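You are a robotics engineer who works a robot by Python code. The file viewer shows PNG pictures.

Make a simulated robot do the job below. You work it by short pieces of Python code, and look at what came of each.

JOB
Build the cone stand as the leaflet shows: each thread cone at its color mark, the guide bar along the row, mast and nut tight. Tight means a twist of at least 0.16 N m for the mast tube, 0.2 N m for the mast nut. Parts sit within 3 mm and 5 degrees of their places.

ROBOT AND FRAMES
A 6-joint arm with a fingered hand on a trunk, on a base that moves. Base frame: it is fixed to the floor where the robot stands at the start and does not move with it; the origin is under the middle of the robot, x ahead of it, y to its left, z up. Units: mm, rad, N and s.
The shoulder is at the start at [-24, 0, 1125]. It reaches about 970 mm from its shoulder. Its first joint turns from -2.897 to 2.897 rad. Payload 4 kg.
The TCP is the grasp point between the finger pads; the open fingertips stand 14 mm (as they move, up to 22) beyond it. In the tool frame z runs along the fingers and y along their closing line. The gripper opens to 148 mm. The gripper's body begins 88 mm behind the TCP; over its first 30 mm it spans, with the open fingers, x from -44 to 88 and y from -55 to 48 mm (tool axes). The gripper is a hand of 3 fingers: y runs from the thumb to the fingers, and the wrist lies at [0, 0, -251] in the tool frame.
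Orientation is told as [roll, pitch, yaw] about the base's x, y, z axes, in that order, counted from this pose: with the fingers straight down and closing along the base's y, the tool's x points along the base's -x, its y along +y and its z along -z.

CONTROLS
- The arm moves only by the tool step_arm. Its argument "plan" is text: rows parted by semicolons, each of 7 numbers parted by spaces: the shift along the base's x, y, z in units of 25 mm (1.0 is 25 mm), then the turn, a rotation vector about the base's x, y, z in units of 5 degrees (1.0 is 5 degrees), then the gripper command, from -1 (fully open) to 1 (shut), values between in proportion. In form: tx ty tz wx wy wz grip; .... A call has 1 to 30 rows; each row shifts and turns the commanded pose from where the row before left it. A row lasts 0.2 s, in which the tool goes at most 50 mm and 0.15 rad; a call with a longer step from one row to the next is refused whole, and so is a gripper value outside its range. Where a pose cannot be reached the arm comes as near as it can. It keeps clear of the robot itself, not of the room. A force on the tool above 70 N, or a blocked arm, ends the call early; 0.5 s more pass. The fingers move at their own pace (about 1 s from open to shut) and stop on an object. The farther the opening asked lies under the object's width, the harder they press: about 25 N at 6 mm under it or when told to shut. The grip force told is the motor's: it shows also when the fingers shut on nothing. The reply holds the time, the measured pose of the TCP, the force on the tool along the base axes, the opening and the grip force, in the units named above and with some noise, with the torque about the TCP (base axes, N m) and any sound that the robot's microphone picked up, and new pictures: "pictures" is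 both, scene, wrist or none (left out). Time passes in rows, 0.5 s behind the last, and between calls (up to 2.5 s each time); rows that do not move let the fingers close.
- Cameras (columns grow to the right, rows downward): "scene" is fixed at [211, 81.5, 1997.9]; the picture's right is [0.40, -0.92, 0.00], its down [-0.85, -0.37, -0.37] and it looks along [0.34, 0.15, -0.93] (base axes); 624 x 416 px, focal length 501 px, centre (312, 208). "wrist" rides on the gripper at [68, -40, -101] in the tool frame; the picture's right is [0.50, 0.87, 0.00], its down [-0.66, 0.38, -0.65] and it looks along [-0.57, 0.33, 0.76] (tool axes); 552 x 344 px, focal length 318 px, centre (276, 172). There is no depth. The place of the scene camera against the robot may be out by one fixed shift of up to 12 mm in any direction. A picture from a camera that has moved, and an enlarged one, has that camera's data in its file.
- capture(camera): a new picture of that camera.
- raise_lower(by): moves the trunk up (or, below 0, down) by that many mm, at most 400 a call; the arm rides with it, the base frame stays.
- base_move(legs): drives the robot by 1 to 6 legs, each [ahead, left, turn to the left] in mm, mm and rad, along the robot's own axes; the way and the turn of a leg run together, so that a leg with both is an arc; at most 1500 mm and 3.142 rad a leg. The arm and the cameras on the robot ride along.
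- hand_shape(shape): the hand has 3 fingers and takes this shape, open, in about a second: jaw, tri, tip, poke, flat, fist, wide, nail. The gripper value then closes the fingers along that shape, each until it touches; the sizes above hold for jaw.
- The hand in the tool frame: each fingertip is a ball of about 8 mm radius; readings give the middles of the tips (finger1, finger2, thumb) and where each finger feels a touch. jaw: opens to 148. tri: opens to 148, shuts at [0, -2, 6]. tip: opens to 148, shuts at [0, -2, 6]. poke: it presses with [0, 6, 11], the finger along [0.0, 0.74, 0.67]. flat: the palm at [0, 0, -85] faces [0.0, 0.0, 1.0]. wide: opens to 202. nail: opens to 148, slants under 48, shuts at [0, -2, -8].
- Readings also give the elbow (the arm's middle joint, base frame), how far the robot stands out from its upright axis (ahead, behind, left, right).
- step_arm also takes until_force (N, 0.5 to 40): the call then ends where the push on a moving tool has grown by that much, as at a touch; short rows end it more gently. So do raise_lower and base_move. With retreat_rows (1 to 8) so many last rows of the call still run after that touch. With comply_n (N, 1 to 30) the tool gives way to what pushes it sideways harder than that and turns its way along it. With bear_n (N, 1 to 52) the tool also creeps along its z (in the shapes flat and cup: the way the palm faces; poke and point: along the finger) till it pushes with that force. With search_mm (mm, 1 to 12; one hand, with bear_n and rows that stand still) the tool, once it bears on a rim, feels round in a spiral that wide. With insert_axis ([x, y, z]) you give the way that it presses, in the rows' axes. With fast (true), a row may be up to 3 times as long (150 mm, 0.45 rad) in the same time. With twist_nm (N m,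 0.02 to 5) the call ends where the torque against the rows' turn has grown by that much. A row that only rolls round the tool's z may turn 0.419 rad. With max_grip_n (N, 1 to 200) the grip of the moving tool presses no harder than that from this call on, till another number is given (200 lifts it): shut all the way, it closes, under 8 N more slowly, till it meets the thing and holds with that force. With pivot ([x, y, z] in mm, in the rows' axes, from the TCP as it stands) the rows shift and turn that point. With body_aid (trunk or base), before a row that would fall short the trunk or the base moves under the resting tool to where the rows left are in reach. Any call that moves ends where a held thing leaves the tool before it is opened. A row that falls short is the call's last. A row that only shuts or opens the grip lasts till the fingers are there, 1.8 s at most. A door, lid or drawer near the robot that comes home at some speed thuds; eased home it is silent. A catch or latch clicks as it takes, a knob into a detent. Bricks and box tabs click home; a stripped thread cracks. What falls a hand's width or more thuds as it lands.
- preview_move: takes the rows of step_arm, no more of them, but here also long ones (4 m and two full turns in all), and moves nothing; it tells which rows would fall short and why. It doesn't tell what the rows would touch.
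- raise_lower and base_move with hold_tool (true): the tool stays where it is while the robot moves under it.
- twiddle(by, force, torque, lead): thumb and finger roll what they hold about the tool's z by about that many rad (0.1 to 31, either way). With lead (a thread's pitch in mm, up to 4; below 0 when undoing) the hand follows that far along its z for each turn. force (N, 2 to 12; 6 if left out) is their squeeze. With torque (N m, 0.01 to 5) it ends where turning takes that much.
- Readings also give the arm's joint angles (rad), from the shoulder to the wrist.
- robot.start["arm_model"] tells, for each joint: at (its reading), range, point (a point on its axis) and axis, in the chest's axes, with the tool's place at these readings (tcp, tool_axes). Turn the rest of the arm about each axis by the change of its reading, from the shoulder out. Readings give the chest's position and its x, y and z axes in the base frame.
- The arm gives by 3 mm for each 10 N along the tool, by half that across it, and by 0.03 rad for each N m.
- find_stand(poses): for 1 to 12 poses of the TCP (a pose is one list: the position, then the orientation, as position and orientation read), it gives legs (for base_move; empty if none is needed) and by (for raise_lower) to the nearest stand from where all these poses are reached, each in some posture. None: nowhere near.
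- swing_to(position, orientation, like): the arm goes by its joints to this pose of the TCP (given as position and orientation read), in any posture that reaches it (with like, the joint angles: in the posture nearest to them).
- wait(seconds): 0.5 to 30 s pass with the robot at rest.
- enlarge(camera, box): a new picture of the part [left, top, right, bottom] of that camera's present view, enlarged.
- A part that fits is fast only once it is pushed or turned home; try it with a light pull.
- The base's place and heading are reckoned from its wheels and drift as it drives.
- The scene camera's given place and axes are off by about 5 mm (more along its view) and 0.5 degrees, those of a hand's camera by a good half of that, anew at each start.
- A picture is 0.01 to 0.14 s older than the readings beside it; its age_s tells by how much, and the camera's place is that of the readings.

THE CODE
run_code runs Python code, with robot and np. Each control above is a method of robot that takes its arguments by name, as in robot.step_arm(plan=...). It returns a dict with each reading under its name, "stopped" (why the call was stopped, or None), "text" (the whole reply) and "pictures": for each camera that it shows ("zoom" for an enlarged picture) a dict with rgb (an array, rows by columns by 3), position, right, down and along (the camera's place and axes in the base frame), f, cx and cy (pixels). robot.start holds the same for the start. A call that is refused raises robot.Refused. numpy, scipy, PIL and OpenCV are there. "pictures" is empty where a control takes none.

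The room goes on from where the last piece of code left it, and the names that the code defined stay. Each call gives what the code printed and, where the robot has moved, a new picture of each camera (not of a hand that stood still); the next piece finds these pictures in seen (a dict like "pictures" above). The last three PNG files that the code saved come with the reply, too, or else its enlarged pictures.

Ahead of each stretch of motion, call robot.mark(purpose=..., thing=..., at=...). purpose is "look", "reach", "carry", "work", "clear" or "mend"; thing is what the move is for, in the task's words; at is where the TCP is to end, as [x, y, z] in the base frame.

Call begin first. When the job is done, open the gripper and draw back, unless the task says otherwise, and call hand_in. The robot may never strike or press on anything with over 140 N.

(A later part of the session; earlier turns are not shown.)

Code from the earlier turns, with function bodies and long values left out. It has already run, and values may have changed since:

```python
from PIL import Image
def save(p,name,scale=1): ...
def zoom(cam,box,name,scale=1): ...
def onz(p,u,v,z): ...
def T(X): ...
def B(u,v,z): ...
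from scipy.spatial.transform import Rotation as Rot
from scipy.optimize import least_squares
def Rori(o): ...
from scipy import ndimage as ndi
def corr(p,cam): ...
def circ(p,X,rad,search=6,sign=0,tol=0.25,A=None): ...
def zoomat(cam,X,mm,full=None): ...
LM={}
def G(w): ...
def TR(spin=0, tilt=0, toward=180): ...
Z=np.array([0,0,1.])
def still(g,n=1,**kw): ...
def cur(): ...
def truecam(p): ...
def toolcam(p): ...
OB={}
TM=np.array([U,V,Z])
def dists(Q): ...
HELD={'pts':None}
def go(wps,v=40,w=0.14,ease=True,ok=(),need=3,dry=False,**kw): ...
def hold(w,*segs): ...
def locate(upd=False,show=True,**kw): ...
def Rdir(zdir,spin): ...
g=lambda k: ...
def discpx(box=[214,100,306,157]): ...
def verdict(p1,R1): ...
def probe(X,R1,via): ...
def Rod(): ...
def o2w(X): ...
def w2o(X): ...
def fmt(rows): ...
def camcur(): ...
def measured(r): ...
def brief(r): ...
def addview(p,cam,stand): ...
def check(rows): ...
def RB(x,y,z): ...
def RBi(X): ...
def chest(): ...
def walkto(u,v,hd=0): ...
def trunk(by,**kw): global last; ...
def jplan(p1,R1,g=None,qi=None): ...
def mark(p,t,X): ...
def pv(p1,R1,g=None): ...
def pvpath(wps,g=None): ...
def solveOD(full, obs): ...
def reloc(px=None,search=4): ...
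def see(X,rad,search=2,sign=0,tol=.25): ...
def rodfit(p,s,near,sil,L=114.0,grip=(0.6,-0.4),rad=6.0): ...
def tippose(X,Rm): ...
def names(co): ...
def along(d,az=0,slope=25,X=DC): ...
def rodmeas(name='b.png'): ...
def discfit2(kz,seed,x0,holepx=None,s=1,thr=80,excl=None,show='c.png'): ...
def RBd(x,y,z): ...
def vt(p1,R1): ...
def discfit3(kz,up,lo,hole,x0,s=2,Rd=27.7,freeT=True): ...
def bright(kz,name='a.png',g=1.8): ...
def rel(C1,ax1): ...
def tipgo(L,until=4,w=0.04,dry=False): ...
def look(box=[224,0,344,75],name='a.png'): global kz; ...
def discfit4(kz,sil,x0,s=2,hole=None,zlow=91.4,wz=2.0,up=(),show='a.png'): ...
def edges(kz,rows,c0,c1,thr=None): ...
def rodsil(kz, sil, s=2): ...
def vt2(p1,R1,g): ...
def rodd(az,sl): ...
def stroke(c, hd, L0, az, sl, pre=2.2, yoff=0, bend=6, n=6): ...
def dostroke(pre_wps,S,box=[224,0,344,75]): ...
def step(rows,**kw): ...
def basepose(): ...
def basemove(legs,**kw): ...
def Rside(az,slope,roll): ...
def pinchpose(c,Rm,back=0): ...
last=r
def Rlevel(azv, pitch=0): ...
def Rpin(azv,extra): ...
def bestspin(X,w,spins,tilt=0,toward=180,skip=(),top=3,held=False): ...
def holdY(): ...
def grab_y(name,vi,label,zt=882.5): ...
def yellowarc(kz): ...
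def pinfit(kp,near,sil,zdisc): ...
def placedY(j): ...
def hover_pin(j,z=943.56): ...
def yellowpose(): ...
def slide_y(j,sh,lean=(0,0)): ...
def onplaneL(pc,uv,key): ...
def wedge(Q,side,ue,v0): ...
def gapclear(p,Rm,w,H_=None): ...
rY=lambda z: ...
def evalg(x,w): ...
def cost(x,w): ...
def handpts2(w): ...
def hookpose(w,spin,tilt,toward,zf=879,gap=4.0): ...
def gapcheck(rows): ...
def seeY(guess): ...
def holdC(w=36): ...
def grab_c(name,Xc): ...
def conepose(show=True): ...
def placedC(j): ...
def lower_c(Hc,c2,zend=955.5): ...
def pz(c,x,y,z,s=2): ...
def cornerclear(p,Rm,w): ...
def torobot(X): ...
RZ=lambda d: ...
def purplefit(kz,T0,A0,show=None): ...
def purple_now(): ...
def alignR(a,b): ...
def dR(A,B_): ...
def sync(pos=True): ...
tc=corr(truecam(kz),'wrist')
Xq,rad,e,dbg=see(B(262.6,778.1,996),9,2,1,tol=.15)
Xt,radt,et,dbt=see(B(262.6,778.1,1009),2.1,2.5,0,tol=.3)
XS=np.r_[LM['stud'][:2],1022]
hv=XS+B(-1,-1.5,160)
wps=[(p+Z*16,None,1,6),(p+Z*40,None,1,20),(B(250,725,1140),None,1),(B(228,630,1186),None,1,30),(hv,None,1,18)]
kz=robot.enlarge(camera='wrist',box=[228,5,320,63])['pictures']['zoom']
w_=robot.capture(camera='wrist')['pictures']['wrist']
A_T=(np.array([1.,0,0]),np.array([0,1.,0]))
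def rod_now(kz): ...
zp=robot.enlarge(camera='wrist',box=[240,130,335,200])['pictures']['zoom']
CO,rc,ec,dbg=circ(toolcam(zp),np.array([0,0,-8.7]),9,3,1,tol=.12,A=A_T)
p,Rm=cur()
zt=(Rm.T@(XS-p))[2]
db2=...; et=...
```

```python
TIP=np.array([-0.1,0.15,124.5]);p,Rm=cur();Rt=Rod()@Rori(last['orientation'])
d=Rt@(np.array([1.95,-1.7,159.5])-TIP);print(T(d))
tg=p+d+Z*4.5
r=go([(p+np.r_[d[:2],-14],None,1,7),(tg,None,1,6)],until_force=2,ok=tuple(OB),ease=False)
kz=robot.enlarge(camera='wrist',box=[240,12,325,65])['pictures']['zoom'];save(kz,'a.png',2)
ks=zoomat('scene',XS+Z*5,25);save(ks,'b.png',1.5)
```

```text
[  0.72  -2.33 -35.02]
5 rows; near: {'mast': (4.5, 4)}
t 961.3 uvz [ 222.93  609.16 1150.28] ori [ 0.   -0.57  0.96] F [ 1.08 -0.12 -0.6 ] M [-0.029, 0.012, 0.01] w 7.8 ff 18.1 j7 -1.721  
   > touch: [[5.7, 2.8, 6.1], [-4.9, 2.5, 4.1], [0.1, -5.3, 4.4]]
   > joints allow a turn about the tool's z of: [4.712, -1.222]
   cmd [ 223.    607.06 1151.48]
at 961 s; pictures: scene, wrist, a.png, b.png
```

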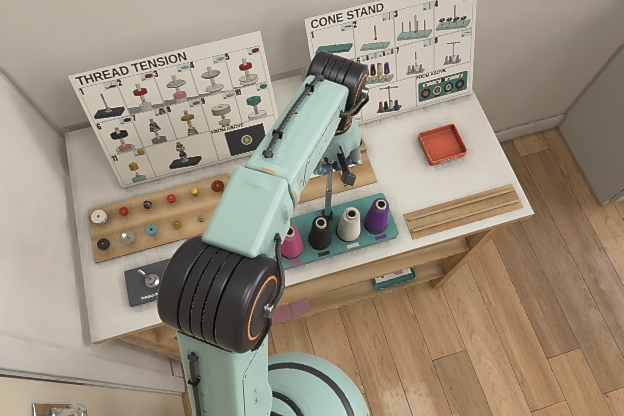

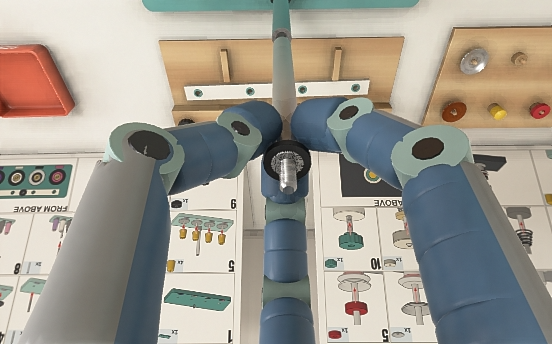

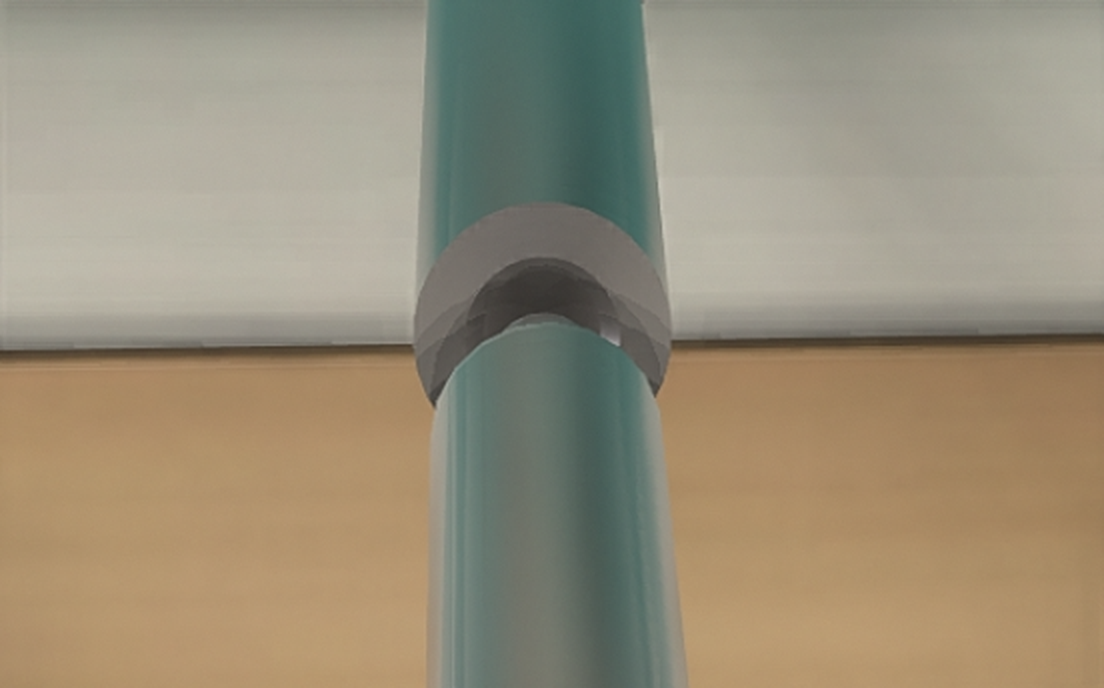

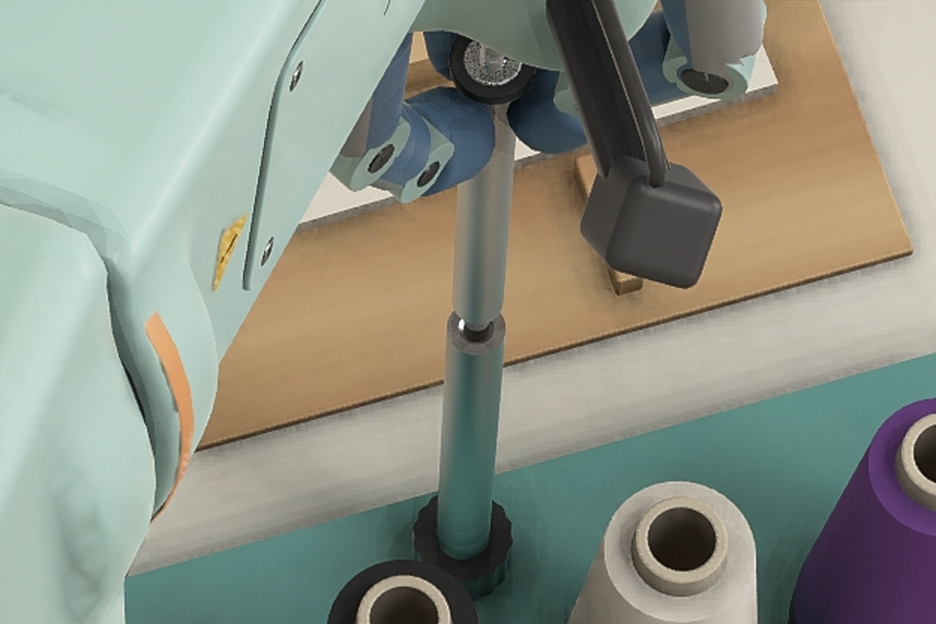

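```python
tc=toolcam(kz)
rim=[(415,335),(422,290),(445,250),(490,213),(543,202),(595,214),(640,250),(664,295),(671,335),(667,375),(419,372)]
im=ndi.gaussian_filter(np.asarray(kz['rgb']).astype(float),(0.6,0.6,0))
for zt in (128,129,130):
    Q=np.array([onz(tc,a/2,b/2,zt) for a,b in rim]);s=least_squares(lambda c:np.hypot(Q[:,0]-c[0],Q[:,1]-c[1])-c[2],[0,0,7]);print(zt,s.x,np.abs(s.fun).max())
    print('   world',T(cur()[1]@(np.r_[s.x[:2],zt]-TIP)))
sh_=[(437,402),(455,370),(480,345),(503,332),(585,328),(620,347),(645,377),(658,403)]
Q=np.array([onz(tc,a/2,b/2,113.5) for a,b in sh_]);s=least_squares(lambda c:np.hypot(Q[:,0]-c[0],Q[:,1]-c[1])-6,[0,0]);print('shoulder',s.x,s.fun.round(2))
save(kz,'a.png',1)
```

```text
128 [ 0.22 -0.05  6.92] 0.11670736622962519
   world [ 0.01 -0.38 -3.5 ]
129 [-0.05  0.12  6.95] 0.1172163238300934
   world [-0.   -0.05 -4.5 ]
130 [-0.33  0.3   6.98] 0.11772517057852117
   world [-0.02  0.28 -5.5 ]
shoulder [-0.18  0.24] [ 0.   -0.03 -0.   -0.    0.03  0.03 -0.05 -0.01]
at 961 s; pictures: a.png
```

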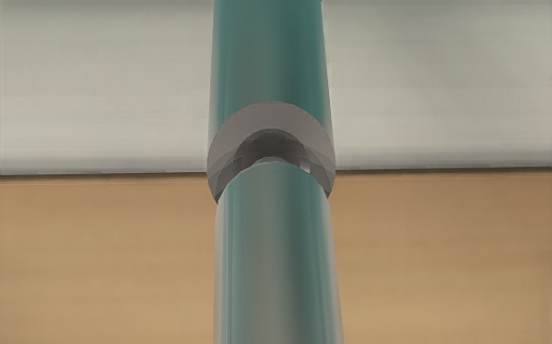

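```python
mark('work','upper mast',XS+Z*113.5)
dn=B(0,-0.1,-1.5)
r=step([list(B(0,-0.05,-1.5)/25)+[0,0,0,1]]*3+[[0,0,-1.5/25,0,0,0,1]]*10,until_force=8);print(r['text'][:700])
kz=robot.enlarge(camera='wrist',box=[240,12,325,65])['pictures']['zoom'];save(kz,'a.png',1)
ks=zoomat('scene',XS+Z*5,25);save(ks,'b.png',1.5)
```

```text
t 963.9 uvz [ 222.28  608.56 1140.97] ori [ 0.   -0.57  0.96] F [-0.04  0.42  0.7 ] M [-0.014, -0.001, 0.01] w 8.3 ff 24.7 j7 -1.721 STOP stopped in row 10: the force on the tool changed by as much as was asked; the commanded pose now lies on the row's line, as far along as the tool got
   > touch: [[4.9, 3.2, 5.8], [-4.6, 2.8, 4.3], [0.0, -5.8, 5.0]]
   > joints allow a turn about the tool's z of: [4.712, -1.222]
   cmd [ 223.    606.91 1140.98]
clock: 963.9
position: [604.0, 224.3, 1139.9]
orientation: [0.0, -0.01, 0.19]
force: [0.3, 0.3, 0.7]
wrist_torque: [-0.01, 0.01, 0.01]
grip_width: 8.3
finger_force: 24.7
shape: jaw
fingertips: [[9.8, 4.8, 4.8], [-9.5, 4.4, 5.7], [-0.5, -9.3, 4.2]]
touch: [[4.9, 3.2, 5.8], [-4.6, 2.8, 4.3], [0.0, -5.8, 5.0]]
joint angles: [1.845, 0.368, 0.0, 1.585, 0.129, 1.216, -1.721]
elbow: [266.1, 205.5, 1471.7]
joints allow a turn about the tool's z of: [4.712, -1.222]
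trunk travel left (down, up): [-282.0, 35.0]
robot x, y, heading: [104.0, 177.5, 1.927]
stands out: [260.0, 272.0, 345.0, 542.0]
chest position: [120.3, 124.1, 1137.8]
chest axes: [[-0.3498, 0.9286, -0.1241], [-0.9358, -0.3525, -0.0001], [
at 964 s; pictures: scene, wrist, a.png, b.png
```

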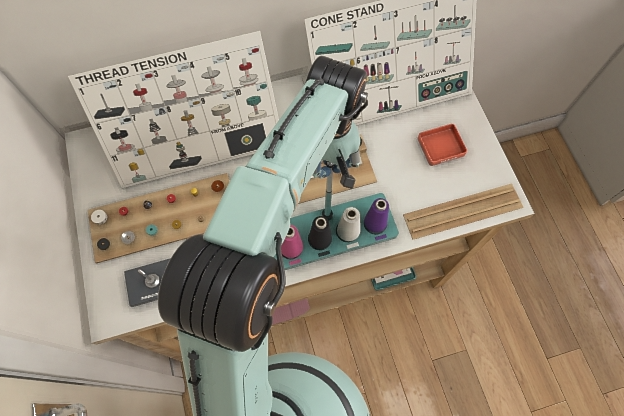

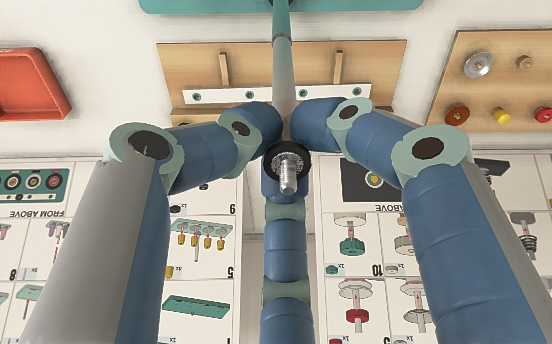

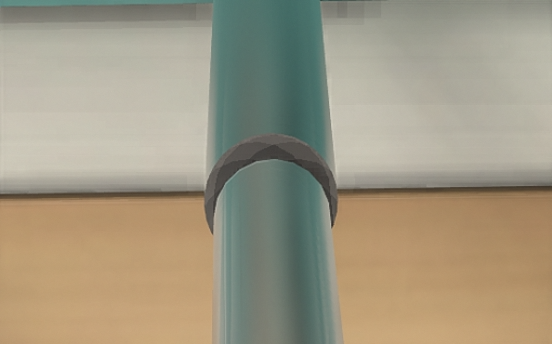

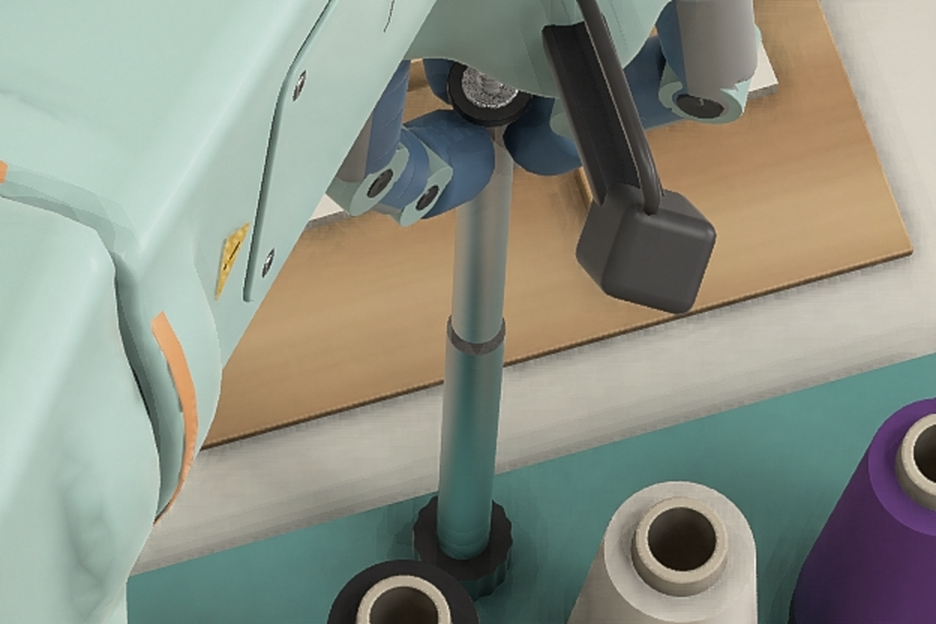

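```python
k7=zoom('scene',[390,38,442,80],'a.png',2)
k2_=zoom('scene',[345,18,420,58],'b.png',2)
k9=zoom('scene',[400,30,480,110],'c.png',2)
print(last['text'][700:])
```

```text
-0.0438, 0.1161, 0.9923]]
stopped in row 10: the force on the tool changed by as much as was asked; the commanded pose now lies on the row's line, as far along as the tool got
at 964 s; pictures: a.png, b.png, c.png
```

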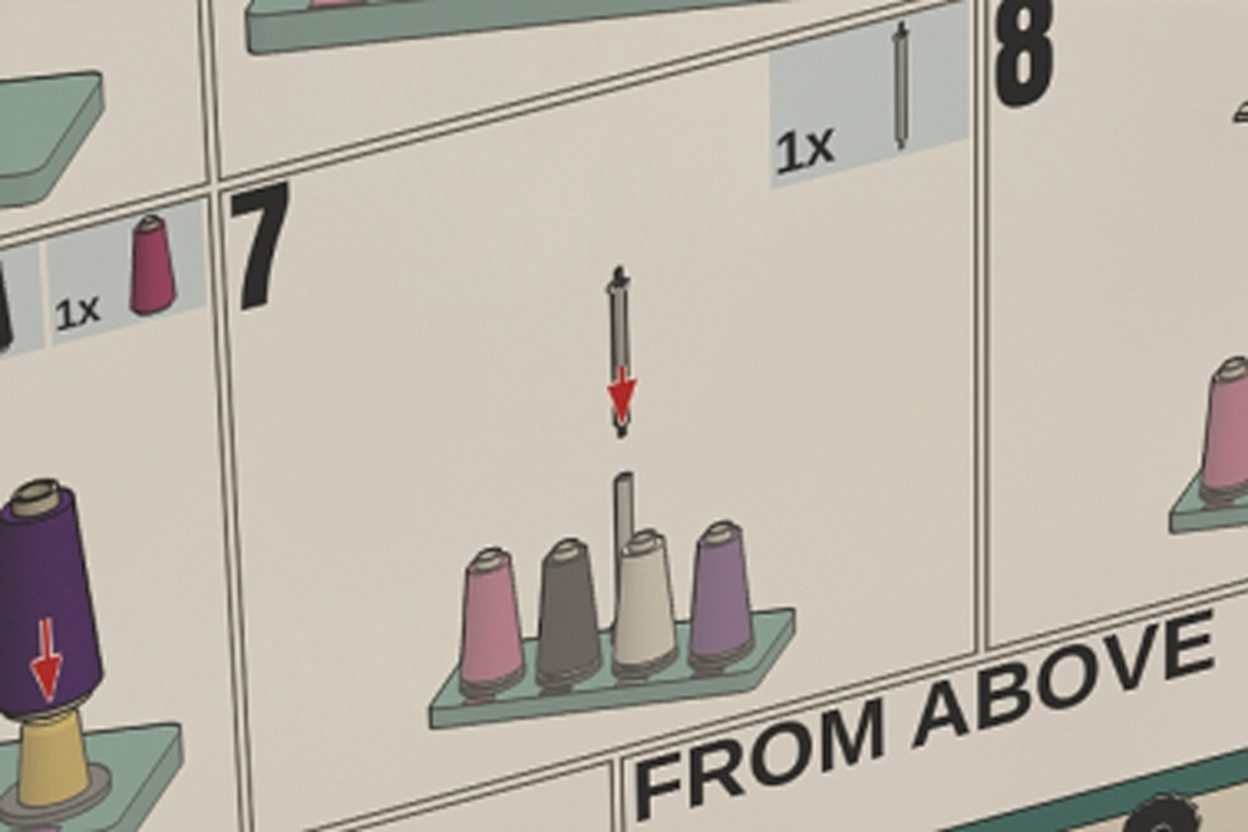

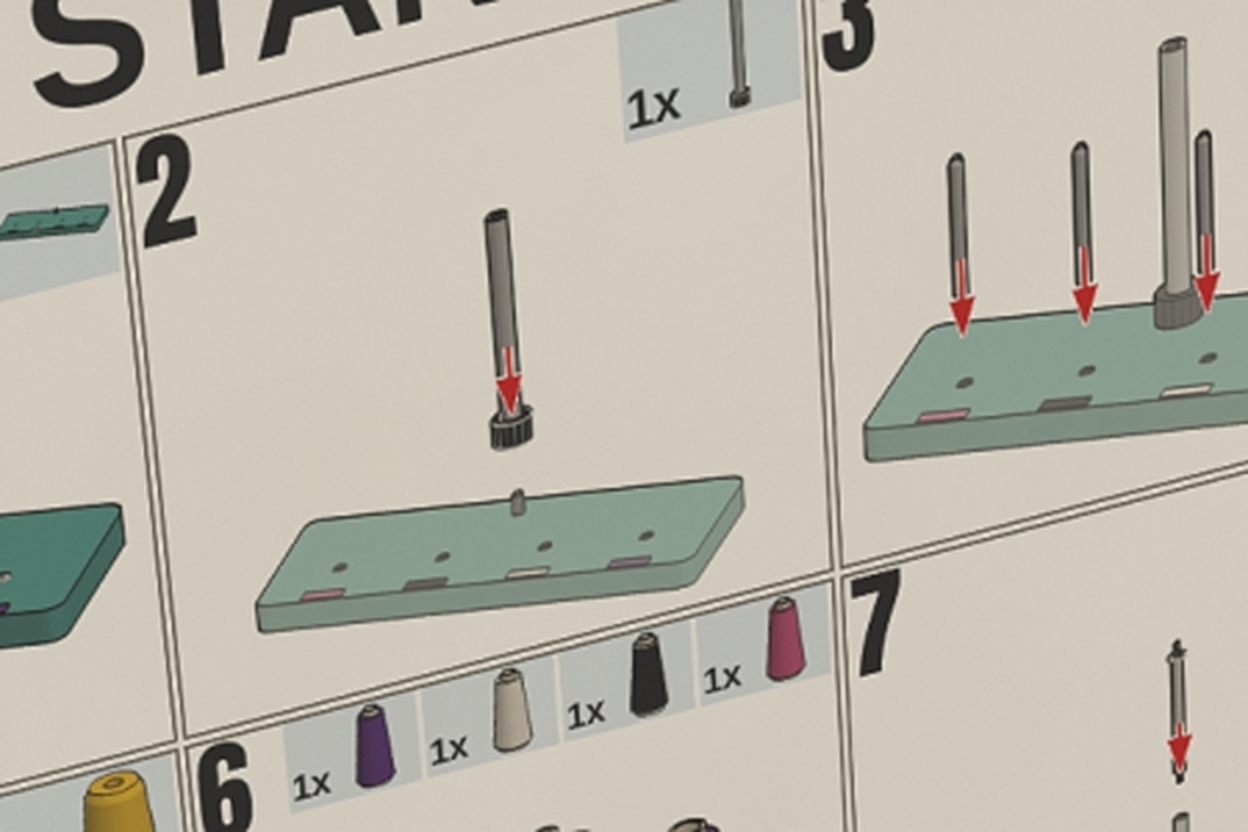

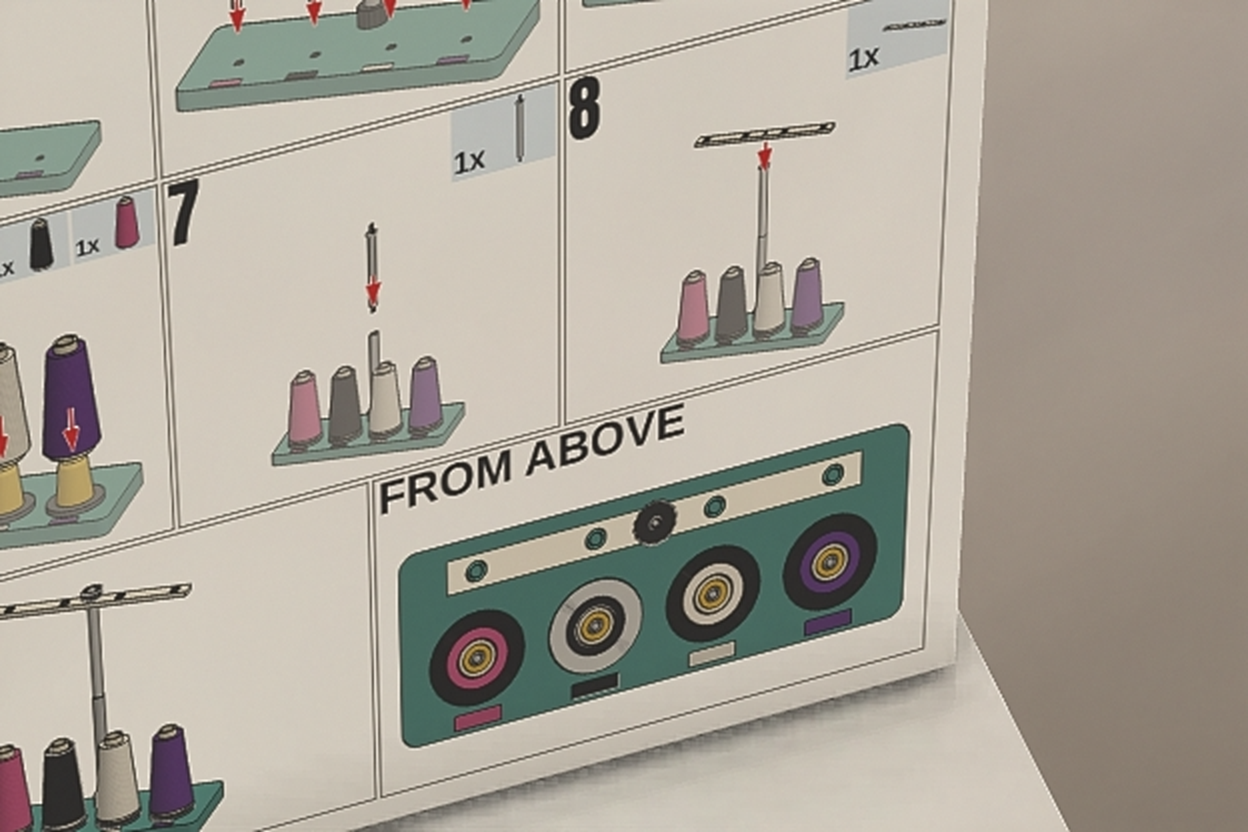

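```python
def gapnow():
    kz=robot.enlarge(camera='wrist',box=[240,12,325,65])['pictures']['zoom'];tc=toolcam(kz);im=np.asarray(kz['rgb']).astype(float);save(kz,'a.png',1)
    col=ndi.gaussian_filter1d(im[:,268:278].mean(1),0.8,axis=0);f=col[:,1]-col[:,0];ys=np.where(f[100:220]<6)[0]+100
    y0,y1=ys.min(),ys.max()+1
    def zof(y,r):
        zs=np.linspace(100,140,401);d=np.array([np.hypot(*onz(tc,273,y,z)[:2]) for z in zs]);return zs[np.abs(d-r).argmin()]
    zt,zs=zof(y0,7),zof(y1,6);print('rim row',y0,'shoulder row',y1,'tube top at',zt,'shoulder at',zs,'gap',round(zt-zs,1))
gapnow()
r=step([[0,0,-1.0/25,0,0,0,1]]*14,until_force=20);print([l for l in r['text'].split('\n') if 'sound' in l or 'click' in l or 'hear' in l])
gapnow()
ks=zoomat('scene',XS+Z*5,25);save(ks,'b.png',1.5)
```

```text
rim row 134 shoulder row 159 tube top at 117.9 shoulder at 113.3 gap 4.6
t 967.1 uvz [ 221.39  608.94 1134.62] ori [-0.06 -0.74  0.96] F [ 0.1  -0.35 17.9 ] M [-0.008, 0.006, 0.01] w 8.8 ff 25.3 j7 -1.721  
   > touch: [[4.4, 3.5, 5.6], [-5.2, 2.9, 4.6], [-0.2, -6.5, 4.9]]
   > joints allow a turn about the tool's z of: [4.712, -1.222]
   > heard: snap
   cmd [ 223.    606.91 1126.98]
['heard: snap']
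rim row 146 shoulder row 161 tube top at 114.2 shoulder at 112.7 gap 1.5
at 967 s; pictures: scene, wrist, a.png, b.png
```

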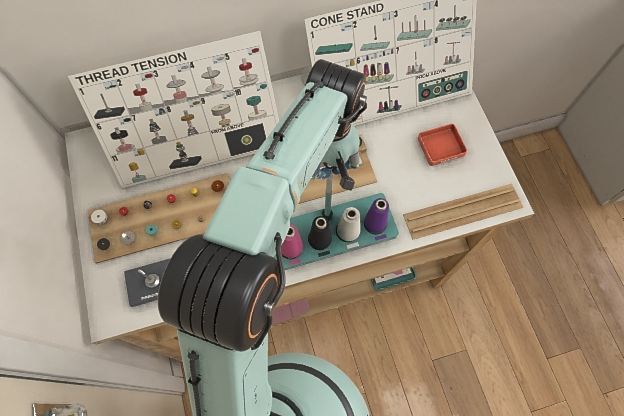

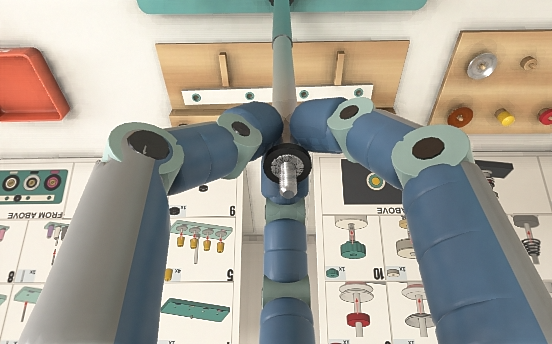

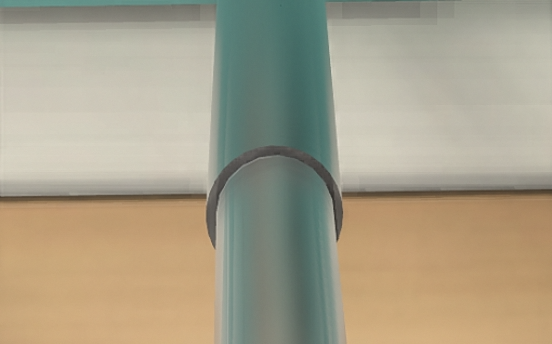

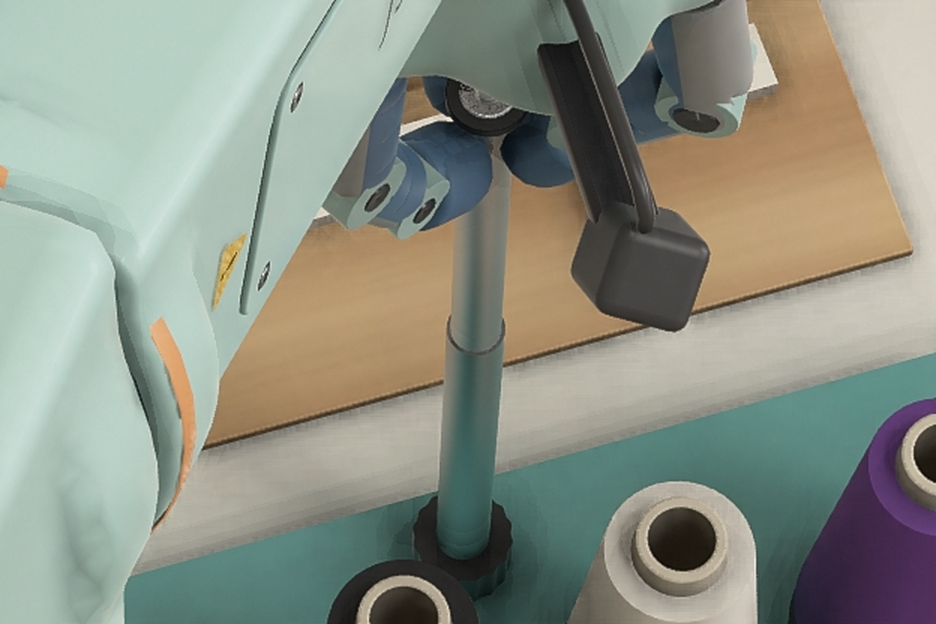

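```python
r=step([[0,0,2.0/25,0,0,0,1]]*4+[[0,0,1.0/25,0,0,0,1]]*2+[[0,0,0,0,0,0,1]]*2)
gapnow()
k_=zoom('wrist',[150,30,290,118],'b.png',2)
ks=zoomat('scene',B(150,720,860),45);save(ks,'c.png',2)
```

```text
t 968.8 uvz [ 223.09  608.41 1136.09] ori [ 0.   -0.52  0.96] F [ 0.    0.78 -1.9 ] M [0.022, -0.005, -0.01] w 8.3 ff 18.2 j7 -1.721  
   > mean force: [0.01, -0.04, -1.52]
   > touch: [[4.6, 3.0, 6.0], [-4.9, 3.1, 5.3], [0.0, -6.1, 4.6]]
   > joints allow a turn about the tool's z of: [4.712, -1.222]
   cmd [ 223.    606.91 1136.98]
rim row 149 shoulder row 160 tube top at 113.2 shoulder at 113.0 gap 0.2
at 969 s; pictures: scene, wrist, a.png, b.png, c.png
```

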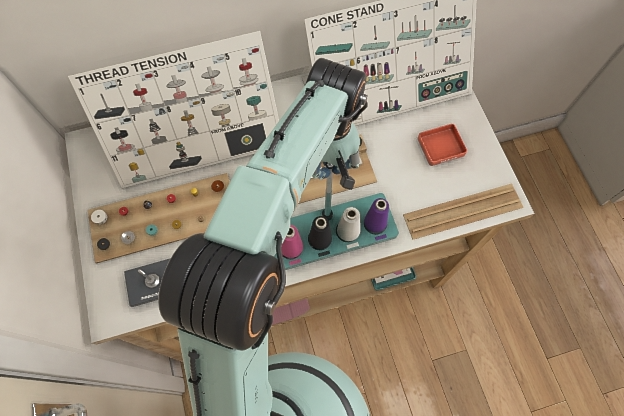

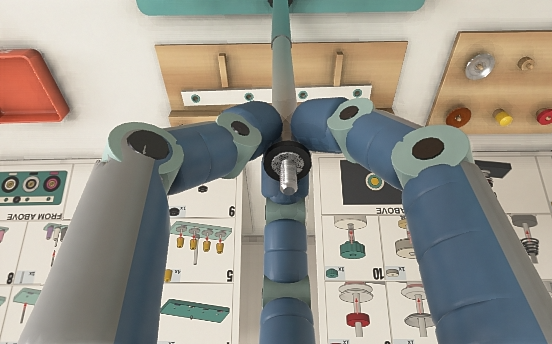

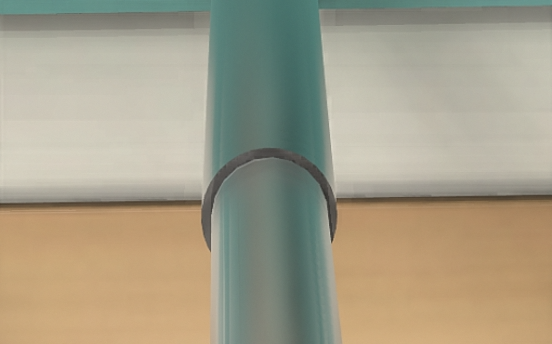

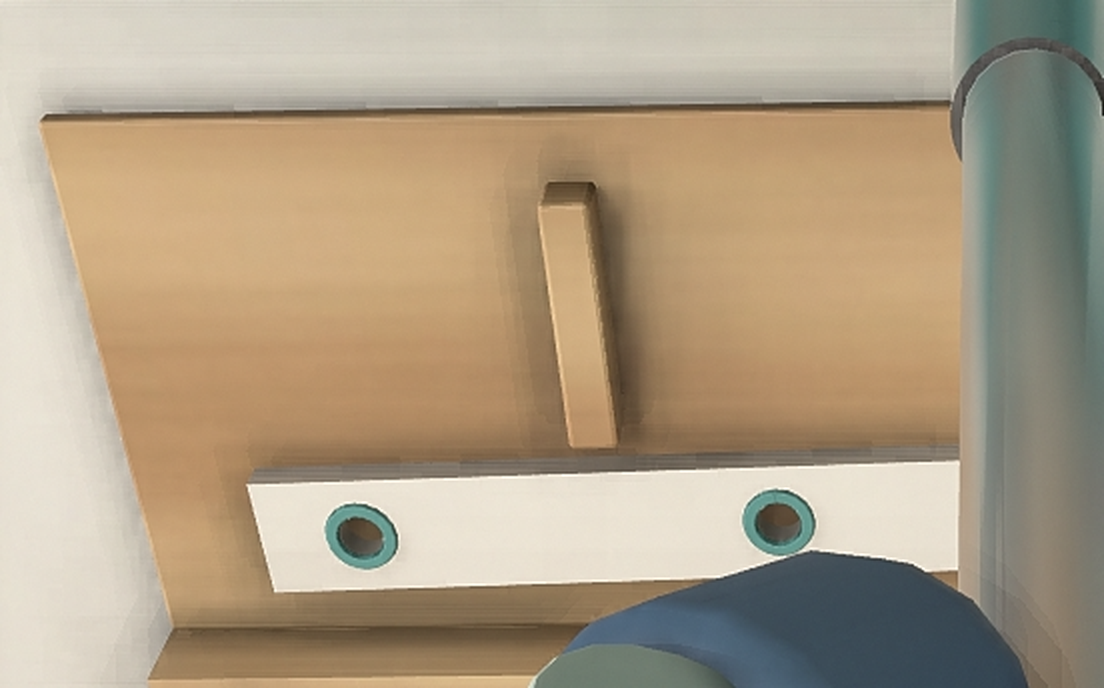

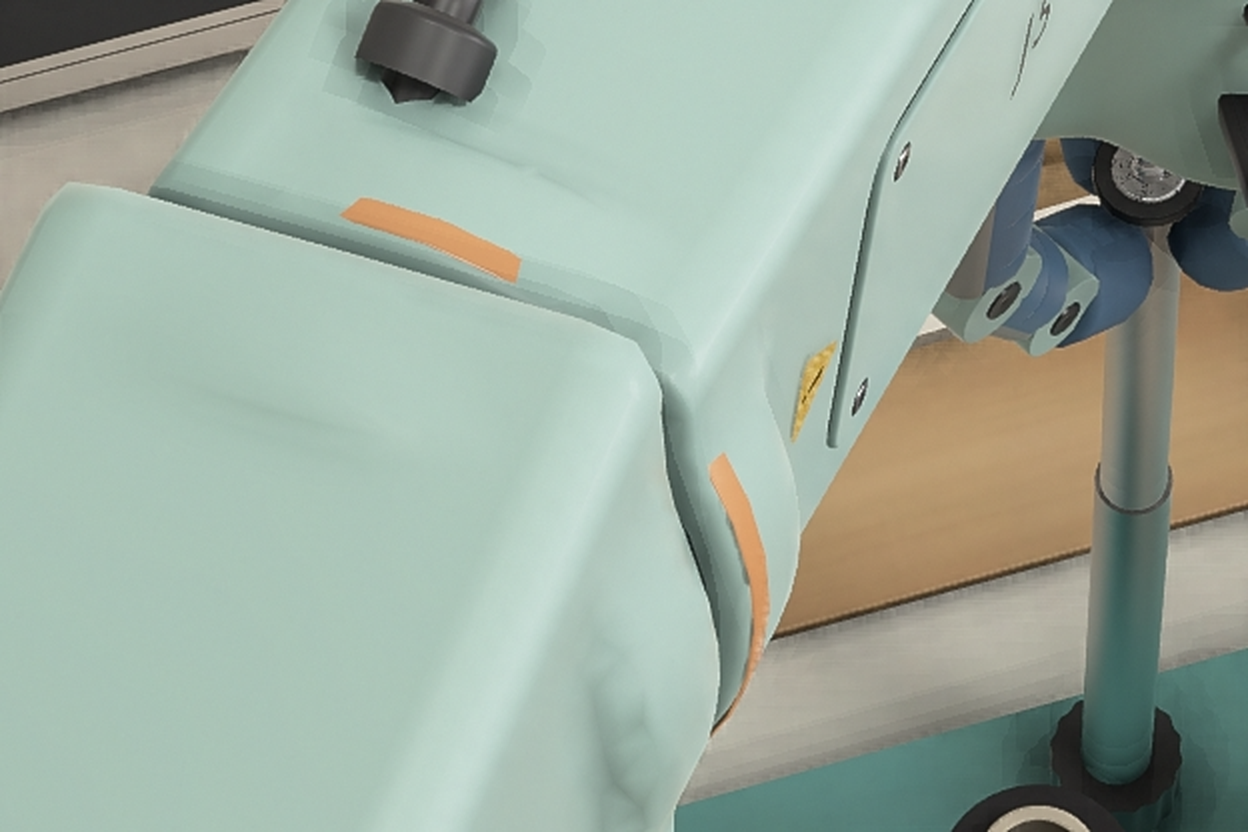

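```python
sync();tk=corr(truecam(k_),'wrist')
f=lambda x,y,z:T(onz(tk,x/2,y/2,z)).round(1)
print('b4,b3',f(361,536,862.2),f(779,522,862.2),T(LM['b4']),T(LM['b3']))
def height(x0,y0,x1,y1,z0):
    # foot pixel on level z0, top pixel straight above it
    a=f(x0,y0,z0);zs=np.arange(z0,z0+30,.1);d=[np.linalg.norm(f(x1,y1,z)[:2]-a[:2]) for z in zs];return round(zs[np.argmin(d)],1),a,round(min(d),2)
print('board',height(43,114,40,122,852))
for zb in (855,856):
    print(zb,'rib',height(546,182,539,204,zb),'bar',height(254,470,247,484,zb),'block',height(174,629,149,681,zb))
print('bar corners',f(247,484,862),f(274,592,862),'front',f(958,461,862),'back',f(700,578,862))
for z in (863,864,865): print('rib far end',z,f(570,447,z),f(616,446,z))
print('block foot',f(174,629,856),f(590,624,856))
```

```text
b4,b3 [333.4 734.9 862.2] [263.4 732.3 862.2] [332.49 736.47 862.2 ] [262.57 733.68 862.23]
board (np.float64(854.6), array([372.9, 669.2, 852. ]), np.float64(0.28))
855 rib (np.float64(863.6), array([296.7, 678.4, 855. ]), np.float64(0.1)) bar (np.float64(859.8), array([351.3, 726.7, 855. ]), np.float64(0.1)) block (np.float64(872.1), array([371.3, 756.9, 855. ]), np.float64(0.0))
856 rib (np.float64(864.3), array([296.6, 678. , 856. ]), np.float64(0.14)) bar (np.float64(861.0), array([351. , 726.1, 856. ]), np.float64(0.0)) block (np.float64(873.1), array([370.9, 756.3, 856. ]), np.float64(0.0))
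bar corners [350.7 725.6 862. ] [350.1 745.6 862. ] front [233.6 721.3 862. ] back [277.4 742.8 862. ]
rib far end 863 [296.5 718.4 863. ] [289.  718.3 863. ]
rib far end 864 [296.3 718.  864. ] [288.9 717.8 864. ]
rib far end 865 [296.1 717.5 865. ] [288.7 717.3 865. ]
block foot [370.9 756.3 856. ] [298.1 755.2 856. ]
at 969 s; pictures: none, as the robot has not moved
```

```python
s0=robot.start['pictures']['scene'] if 'scene' in robot.start['pictures'] else None
im=Image.fromarray(np.asarray(s0['rgb']).astype(np.uint8)).crop((235,120,480,240)).resize((1225,600),Image.LANCZOS);im.save('a.png')
ks=zoom('scene',[345,110,475,197],'b.png',2);cs=corr(ks,'scene')
print(OB['scrap'],OB['rack'],OB['nut'],OB['mast'])
```

```text
('b', array([558., 722., 864.]), array([56., 48., 13.]), array([[1., 0., 0.],
       [0., 1., 0.],
       [0., 0., 1.]])) ('b', array([225., 778., 863.]), array([148.,  20.,  11.]), array([[1., 0., 0.],
       [0., 1., 0.],
       [0., 0., 1.]])) ('c', array([351.28, 779.95]), 874, 885, 13, 13) ('c', array([223.29, 610.89]), 872, 1022, 7, 7)
at 969 s; pictures: a.png, b.png
```

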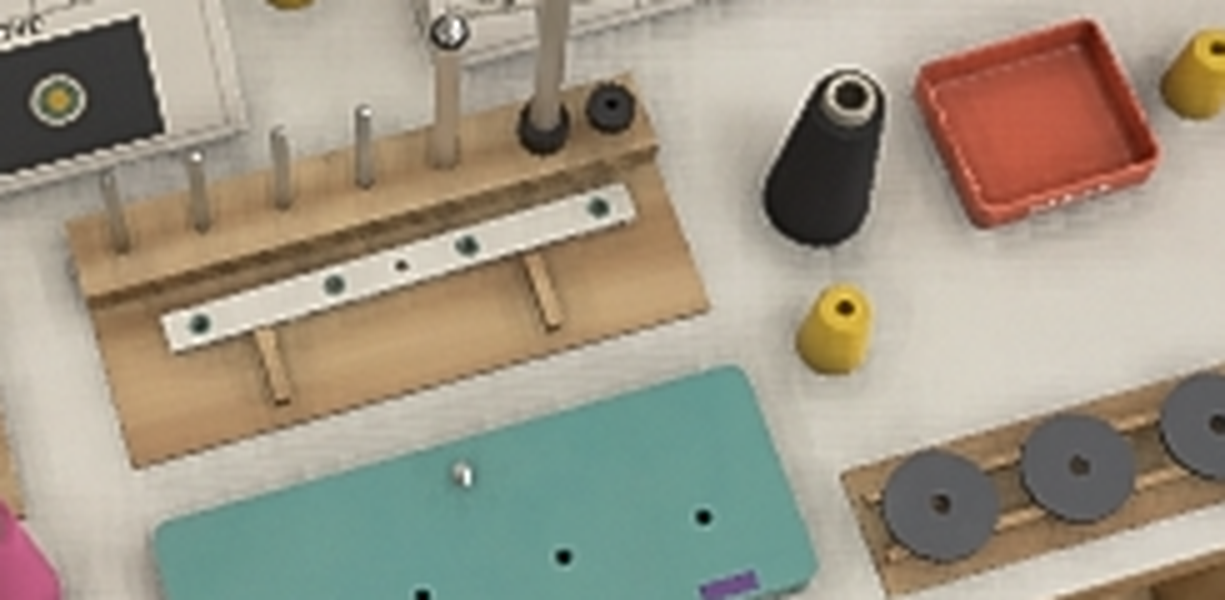

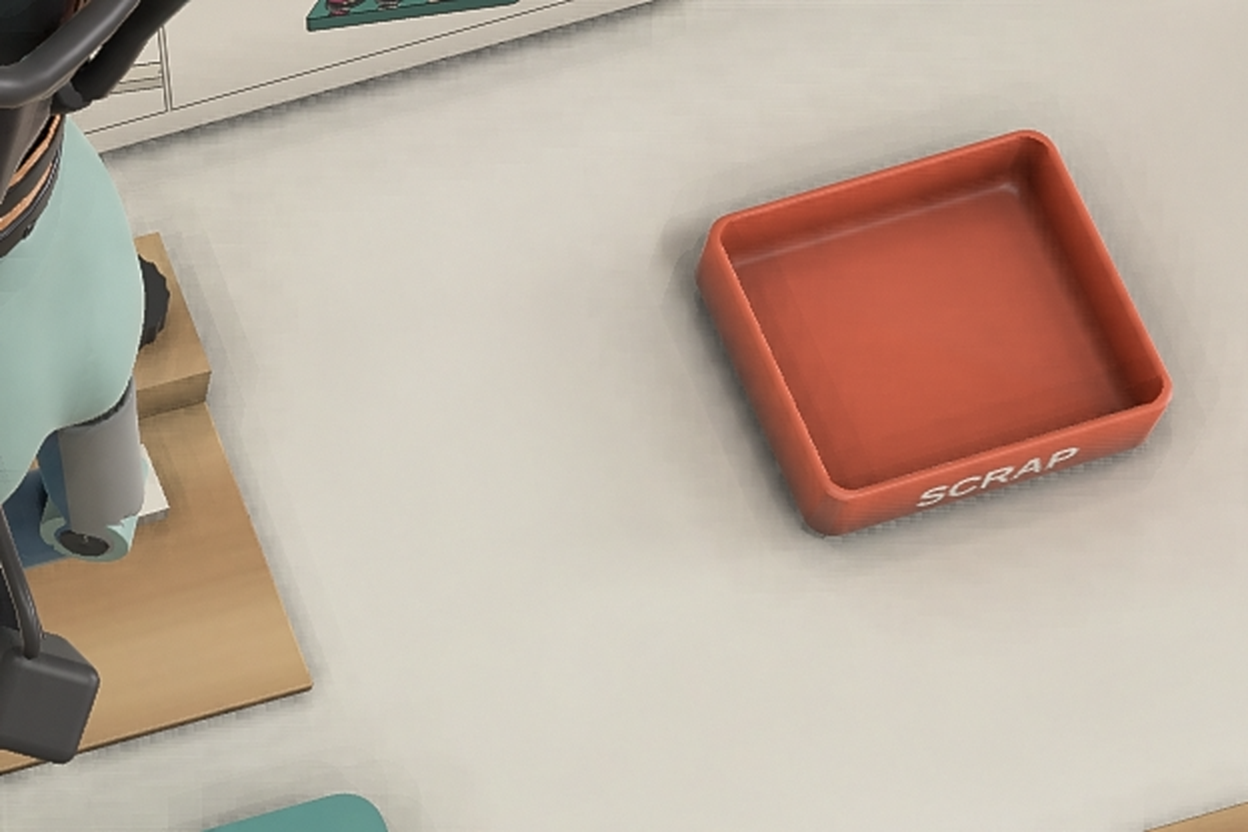

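```python
g=lambda x,y,z:T(onz(cs,x/2,y/2,z)).round(1)
print('tray foot',g(697,288,852),g(805,522,852),'board',g(206,403,855.5),g(312,686,855.5),g(310,691,852),'block top',g(210,372,873.8),g(159,233,873.8),'bar end',g(168,507,861))
OB['umast']=('c',T(LM['stud'])[:2],1022,1141,6,6);OB['collar']=('c',T(LM['stud'])[:2],1140,1145,9,9);OB['ustud']=('c',T(LM['stud'])[:2],1145,1158,3,3)
Rb=RZ(0.95)
def obox(c,h): return ('b',np.array(c,float),np.array(h,float),Rb)
OB['rack']=obox((226,776.5,864),(145,20.5,10));OB['board']=obox((227,735,854),(145.5,66,2));OB['ribR']=obox((292,699.5,860),(4,20,4.6));OB['ribL']=obox((162,697.5,860),(4,20,4.6));OB['peg']=('c',np.array([315.,779]),874,886,3.5,3.5)
HELD['pts']=None;HELD['w']=0
def nearall(p,Rm,w,lim=20):
    H_=handpts2(w);Q=np.c_[(p+H_[:,:3]@Rm.T)@TM.T,H_[:,3]];return {k:round(float(v.min()),1) for k,v in dists(Q).items() if v.min()<lim}
e1f=np.array([np.cos(np.radians(30)),np.sin(np.radians(30)),0])
for sp,tl,tw in ((-30,20,90),(-30,25,90),(-30,20,100),(-30,25,105)):
    RD=TR(sp,tl,tw);ft=e1f*8+Z*5.8
    print(sp,tl,tw,[T(RD@(Rot.from_rotvec([0,0,np.radians(a)]).as_matrix()@ft-ft)).round(1) for a in (120,240)])
    for u in (227.6,295,330,364): print('  ',u,nearall(B(u,732.5,868.2)-RD@ft,RD,0))
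```

```text
tray foot [510.4 756.6 852. ] [513.6 682.  852. ] board [370.4 757.4 855.5] [371.4 670.4 855.5] [371.4 670.6 852. ] block top [369.6 757.  873.8] [369.4 800.9 873.8] bar end [349.8 727.9 861. ]
-30 20 90 [array([11.3,  6.9,  4.1]), array([11.3, -6.9,  4.1])]
   227.6 {'table': 8.0, 'rack': 3.2, 'board': 4.0}
   295 {'table': 8.0, 'rack': 4.1, 'board': 4.0, 'ribR': 5.0, 'peg': 12.0}
   330 {'table': 8.0, 'rack': 4.6, 'nut': 4.9, 'board': 4.0, 'ribR': 12.4}
   364 {'table': 8.0, 'rack': 5.9, 'nut': 14.9, 'board': 4.0}
-30 25 90 [array([10.9,  6.9,  5.1]), array([10.9, -6.9,  5.1])]
   227.6 {'table': 8.0, 'rack': 3.9, 'board': 4.0}
   295 {'table': 8.0, 'rack': 4.7, 'board': 4.0, 'ribR': 5.0, 'peg': 13.0}
   330 {'table': 8.0, 'rack': 5.2, 'nut': 6.2, 'board': 4.0, 'ribR': 10.6}
   364 {'table': 8.0, 'rack': 6.1, 'nut': 13.7, 'board': 4.0}
-30 20 100 [array([11.2,  6.8,  4.5]), array([11.4, -7. ,  3.6])]
   227.6 {'table': 8.0, 'rack': 4.2, 'board': 4.0}
   295 {'table': 8.0, 'rack': 5.1, 'mast': 19.5, 'board': 4.0, 'ribR': 5.0, 'peg': 13.7}
   330 {'table': 8.0, 'rack': 5.6, 'nut': 6.8, 'board': 4.0, 'ribR': 11.9}
   364 {'table': 8.0, 'rack': 6.8, 'nut': 16.1, 'board': 4.0}
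-30 25 105 [array([10.8,  6.6,  5.7]), array([11.1, -7.2,  4.1])]
   227.6 {'table': 8.0, 'rack': 5.7, 'board': 4.0}
   295 {'table': 8.0, 'rack': 6.6, 'mast': 14.6, 'board': 4.0, 'ribR': 5.0, 'peg': 16.2}
   330 {'table': 8.0, 'rack': 7.0, 'nut': 9.6, 'board': 4.0, 'ribR': 9.9}
   364 {'table': 8.0, 'rack': 7.9, 'nut': 16.3, 'board': 4.0}
at 969 s; pictures: none, as the robot has not moved
```

```python
am=robot.start['arm_model']
cp,cR=chest();print(am if not isinstance(am,dict) else {k:(v if k!='joints' else [ (j['at'],j['point'],j['axis']) for j in v]) for k,v in am.items()})
p,Rm=cur();El=o2w(last['elbow']);Wr=p-Rm@Z*251;print(T(El),T(Wr),np.linalg.norm(El-Wr))
```

```text
{'at': [-0.26669, -0.14643, 0.0, 1.93592, -0.03718, 1.22417, -1.29364], 'range': [[-2.86234, 2.86234], [-1.46608, 2.05949], [0.0, 0.0], [0.03491, 2.56563], [-2.86234, 2.86234], [-2.00713, 2.00713], [-3.00197, 3.00197]], 'point': [[30.0, 0.0, -167.5], [30.0, 0.0, 0.0], [14.2, -4.3, 111.1], [13.6, -4.5, 375.9], [125.7, 26.1, 389.1], [347.0, 86.6, 338.1], [356.3, 86.6, 268.7]], 'axis': [[0.0, 0.0, -1.0], [-0.2635, 0.9647, 0.0], [0.0, 0.0, 0.0], [-0.2635, 0.9647, 0.0], [0.9417, 0.2572, -0.217], [-0.2711, 0.9619, -0.0363], [0.1325, 0.0, -0.9912]], 'slides': [False, False, False, False, False, False, False], 'tcp': [380.2, 86.6, 89.6], 'tool_axes': [[-0.9912, 0.0001, -0.1325], [0.0001, 1.0, 0.0], [0.1325, 0.0, -0.9912]]}
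[  14.27  342.46 1473.2 ] [ 222.19  606.67 1387.08] 347.0638426205572
at 969 s; pictures: none, as the robot has not moved
```

```python
L1_,L2_=376.3,348.5
def shoulder(): cp,cR=chest();return cp+cR@np.array([30.,0,0])
def armpts(p,Rm,S=None):
    S=shoulder() if S is None else S;W=p-Rm@Z*251;d=W-S;D=np.linalg.norm(d)
    if D>L1_+L2_: return None
    e=d/D;n=Z-e*(e@Z);n/=np.linalg.norm(n);a=(L1_**2-L2_**2+D*D)/(2*D);E=S+e*a+n*np.sqrt(L1_**2-a*a)
    P_=[np.r_[W+(E-W)*t,58+12*t] for t in np.linspace(0,1,24)]+[np.r_[E+(S-E)*t,75] for t in np.linspace(0,1,12)];P_=np.array(P_);return np.c_[P_[:,:3]@TM.T,P_[:,3]]
def armclear(p,Rm,S=None,keys=('mast','umast','collar','ustud','barup','leafR','leafL')):
    Q=armpts(p,Rm,S)
    if Q is None: return 'too far'
    d=dists(Q);return {k:round(float(d[k].min())) for k in keys if k in d and d[k].min()<80}
print(T(shoulder()),armpts(p,Rm)[23])
RD=TR(30,25,255);ftD=np.array([0,-8,5.8])
OB['barup']=obox((223.3,610.9,1147.5),(124,10,4))
for u0 in (-66,250,350,420,480):
    S=B(u0+22,187,1134)
    print(u0,'nut',armclear(B(351,780,884),TR(0),S),'| drag',armclear(B(227.6,732.5,868)-RD@ftD,RD,S,('umast','ustud')),'| grasp',armclear(B(405,730,866),TR(0),S,('umast','ustud')),'| ribs',armclear(B(227,698,873),TR(0),S,('umast','ustud')),armclear(B(267,698,873),TR(0),S,('umast','ustud')))
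BARUP=OB.pop('barup')
for u in (227.6,295,330,364): print('  ',u,nearall(B(u,732.5,868.2)-RD@ftD,RD,0))
```

```text
[ -43.71  187.01 1132.48] [  41.48  321.47 1473.45   70.  ]
-66 nut {'umast': -30, 'collar': -35, 'ustud': -45, 'barup': -44} | drag {'umast': -16, 'ustud': -25} | grasp {'umast': 1, 'ustud': -2} | ribs {'umast': -12, 'ustud': -18} {'umast': -19, 'ustud': -31}
250 nut {'umast': 78, 'collar': 74, 'ustud': 71, 'barup': 16} | drag {'umast': 40, 'ustud': 37} | grasp {} | ribs {'umast': -10, 'ustud': -19} {'umast': 5, 'ustud': -2}
350 nut {'barup': 18} | drag {'umast': 50, 'ustud': 50} | grasp {} | ribs {'umast': -9, 'ustud': -18} {'umast': 10, 'ustud': 5}
420 nut {'barup': 19} | drag {'umast': 56, 'ustud': 57} | grasp {} | ribs {'umast': -9, 'ustud': -16} {'umast': 13, 'ustud': 10}
480 nut {'barup': 19} | drag {'umast': 61, 'ustud': 63} | grasp {} | ribs {'umast': -9, 'ustud': -14} {'umast': 15, 'ustud': 15}
   227.6 {'table': 8.0, 'rack': 5.5, 'board': 4.0}
   295 {'table': 8.0, 'rack': 6.3, 'board': 4.0, 'ribR': 2.1}
   330 {'table': 8.0, 'rack': 6.8, 'board': 4.0, 'ribR': 16.8, 'peg': 15.2}
   364 {'table': 8.0, 'rack': 7.2, 'nut': 8.3, 'board': 4.0}
at 969 s; pictures: none, as the robot has not moved
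```

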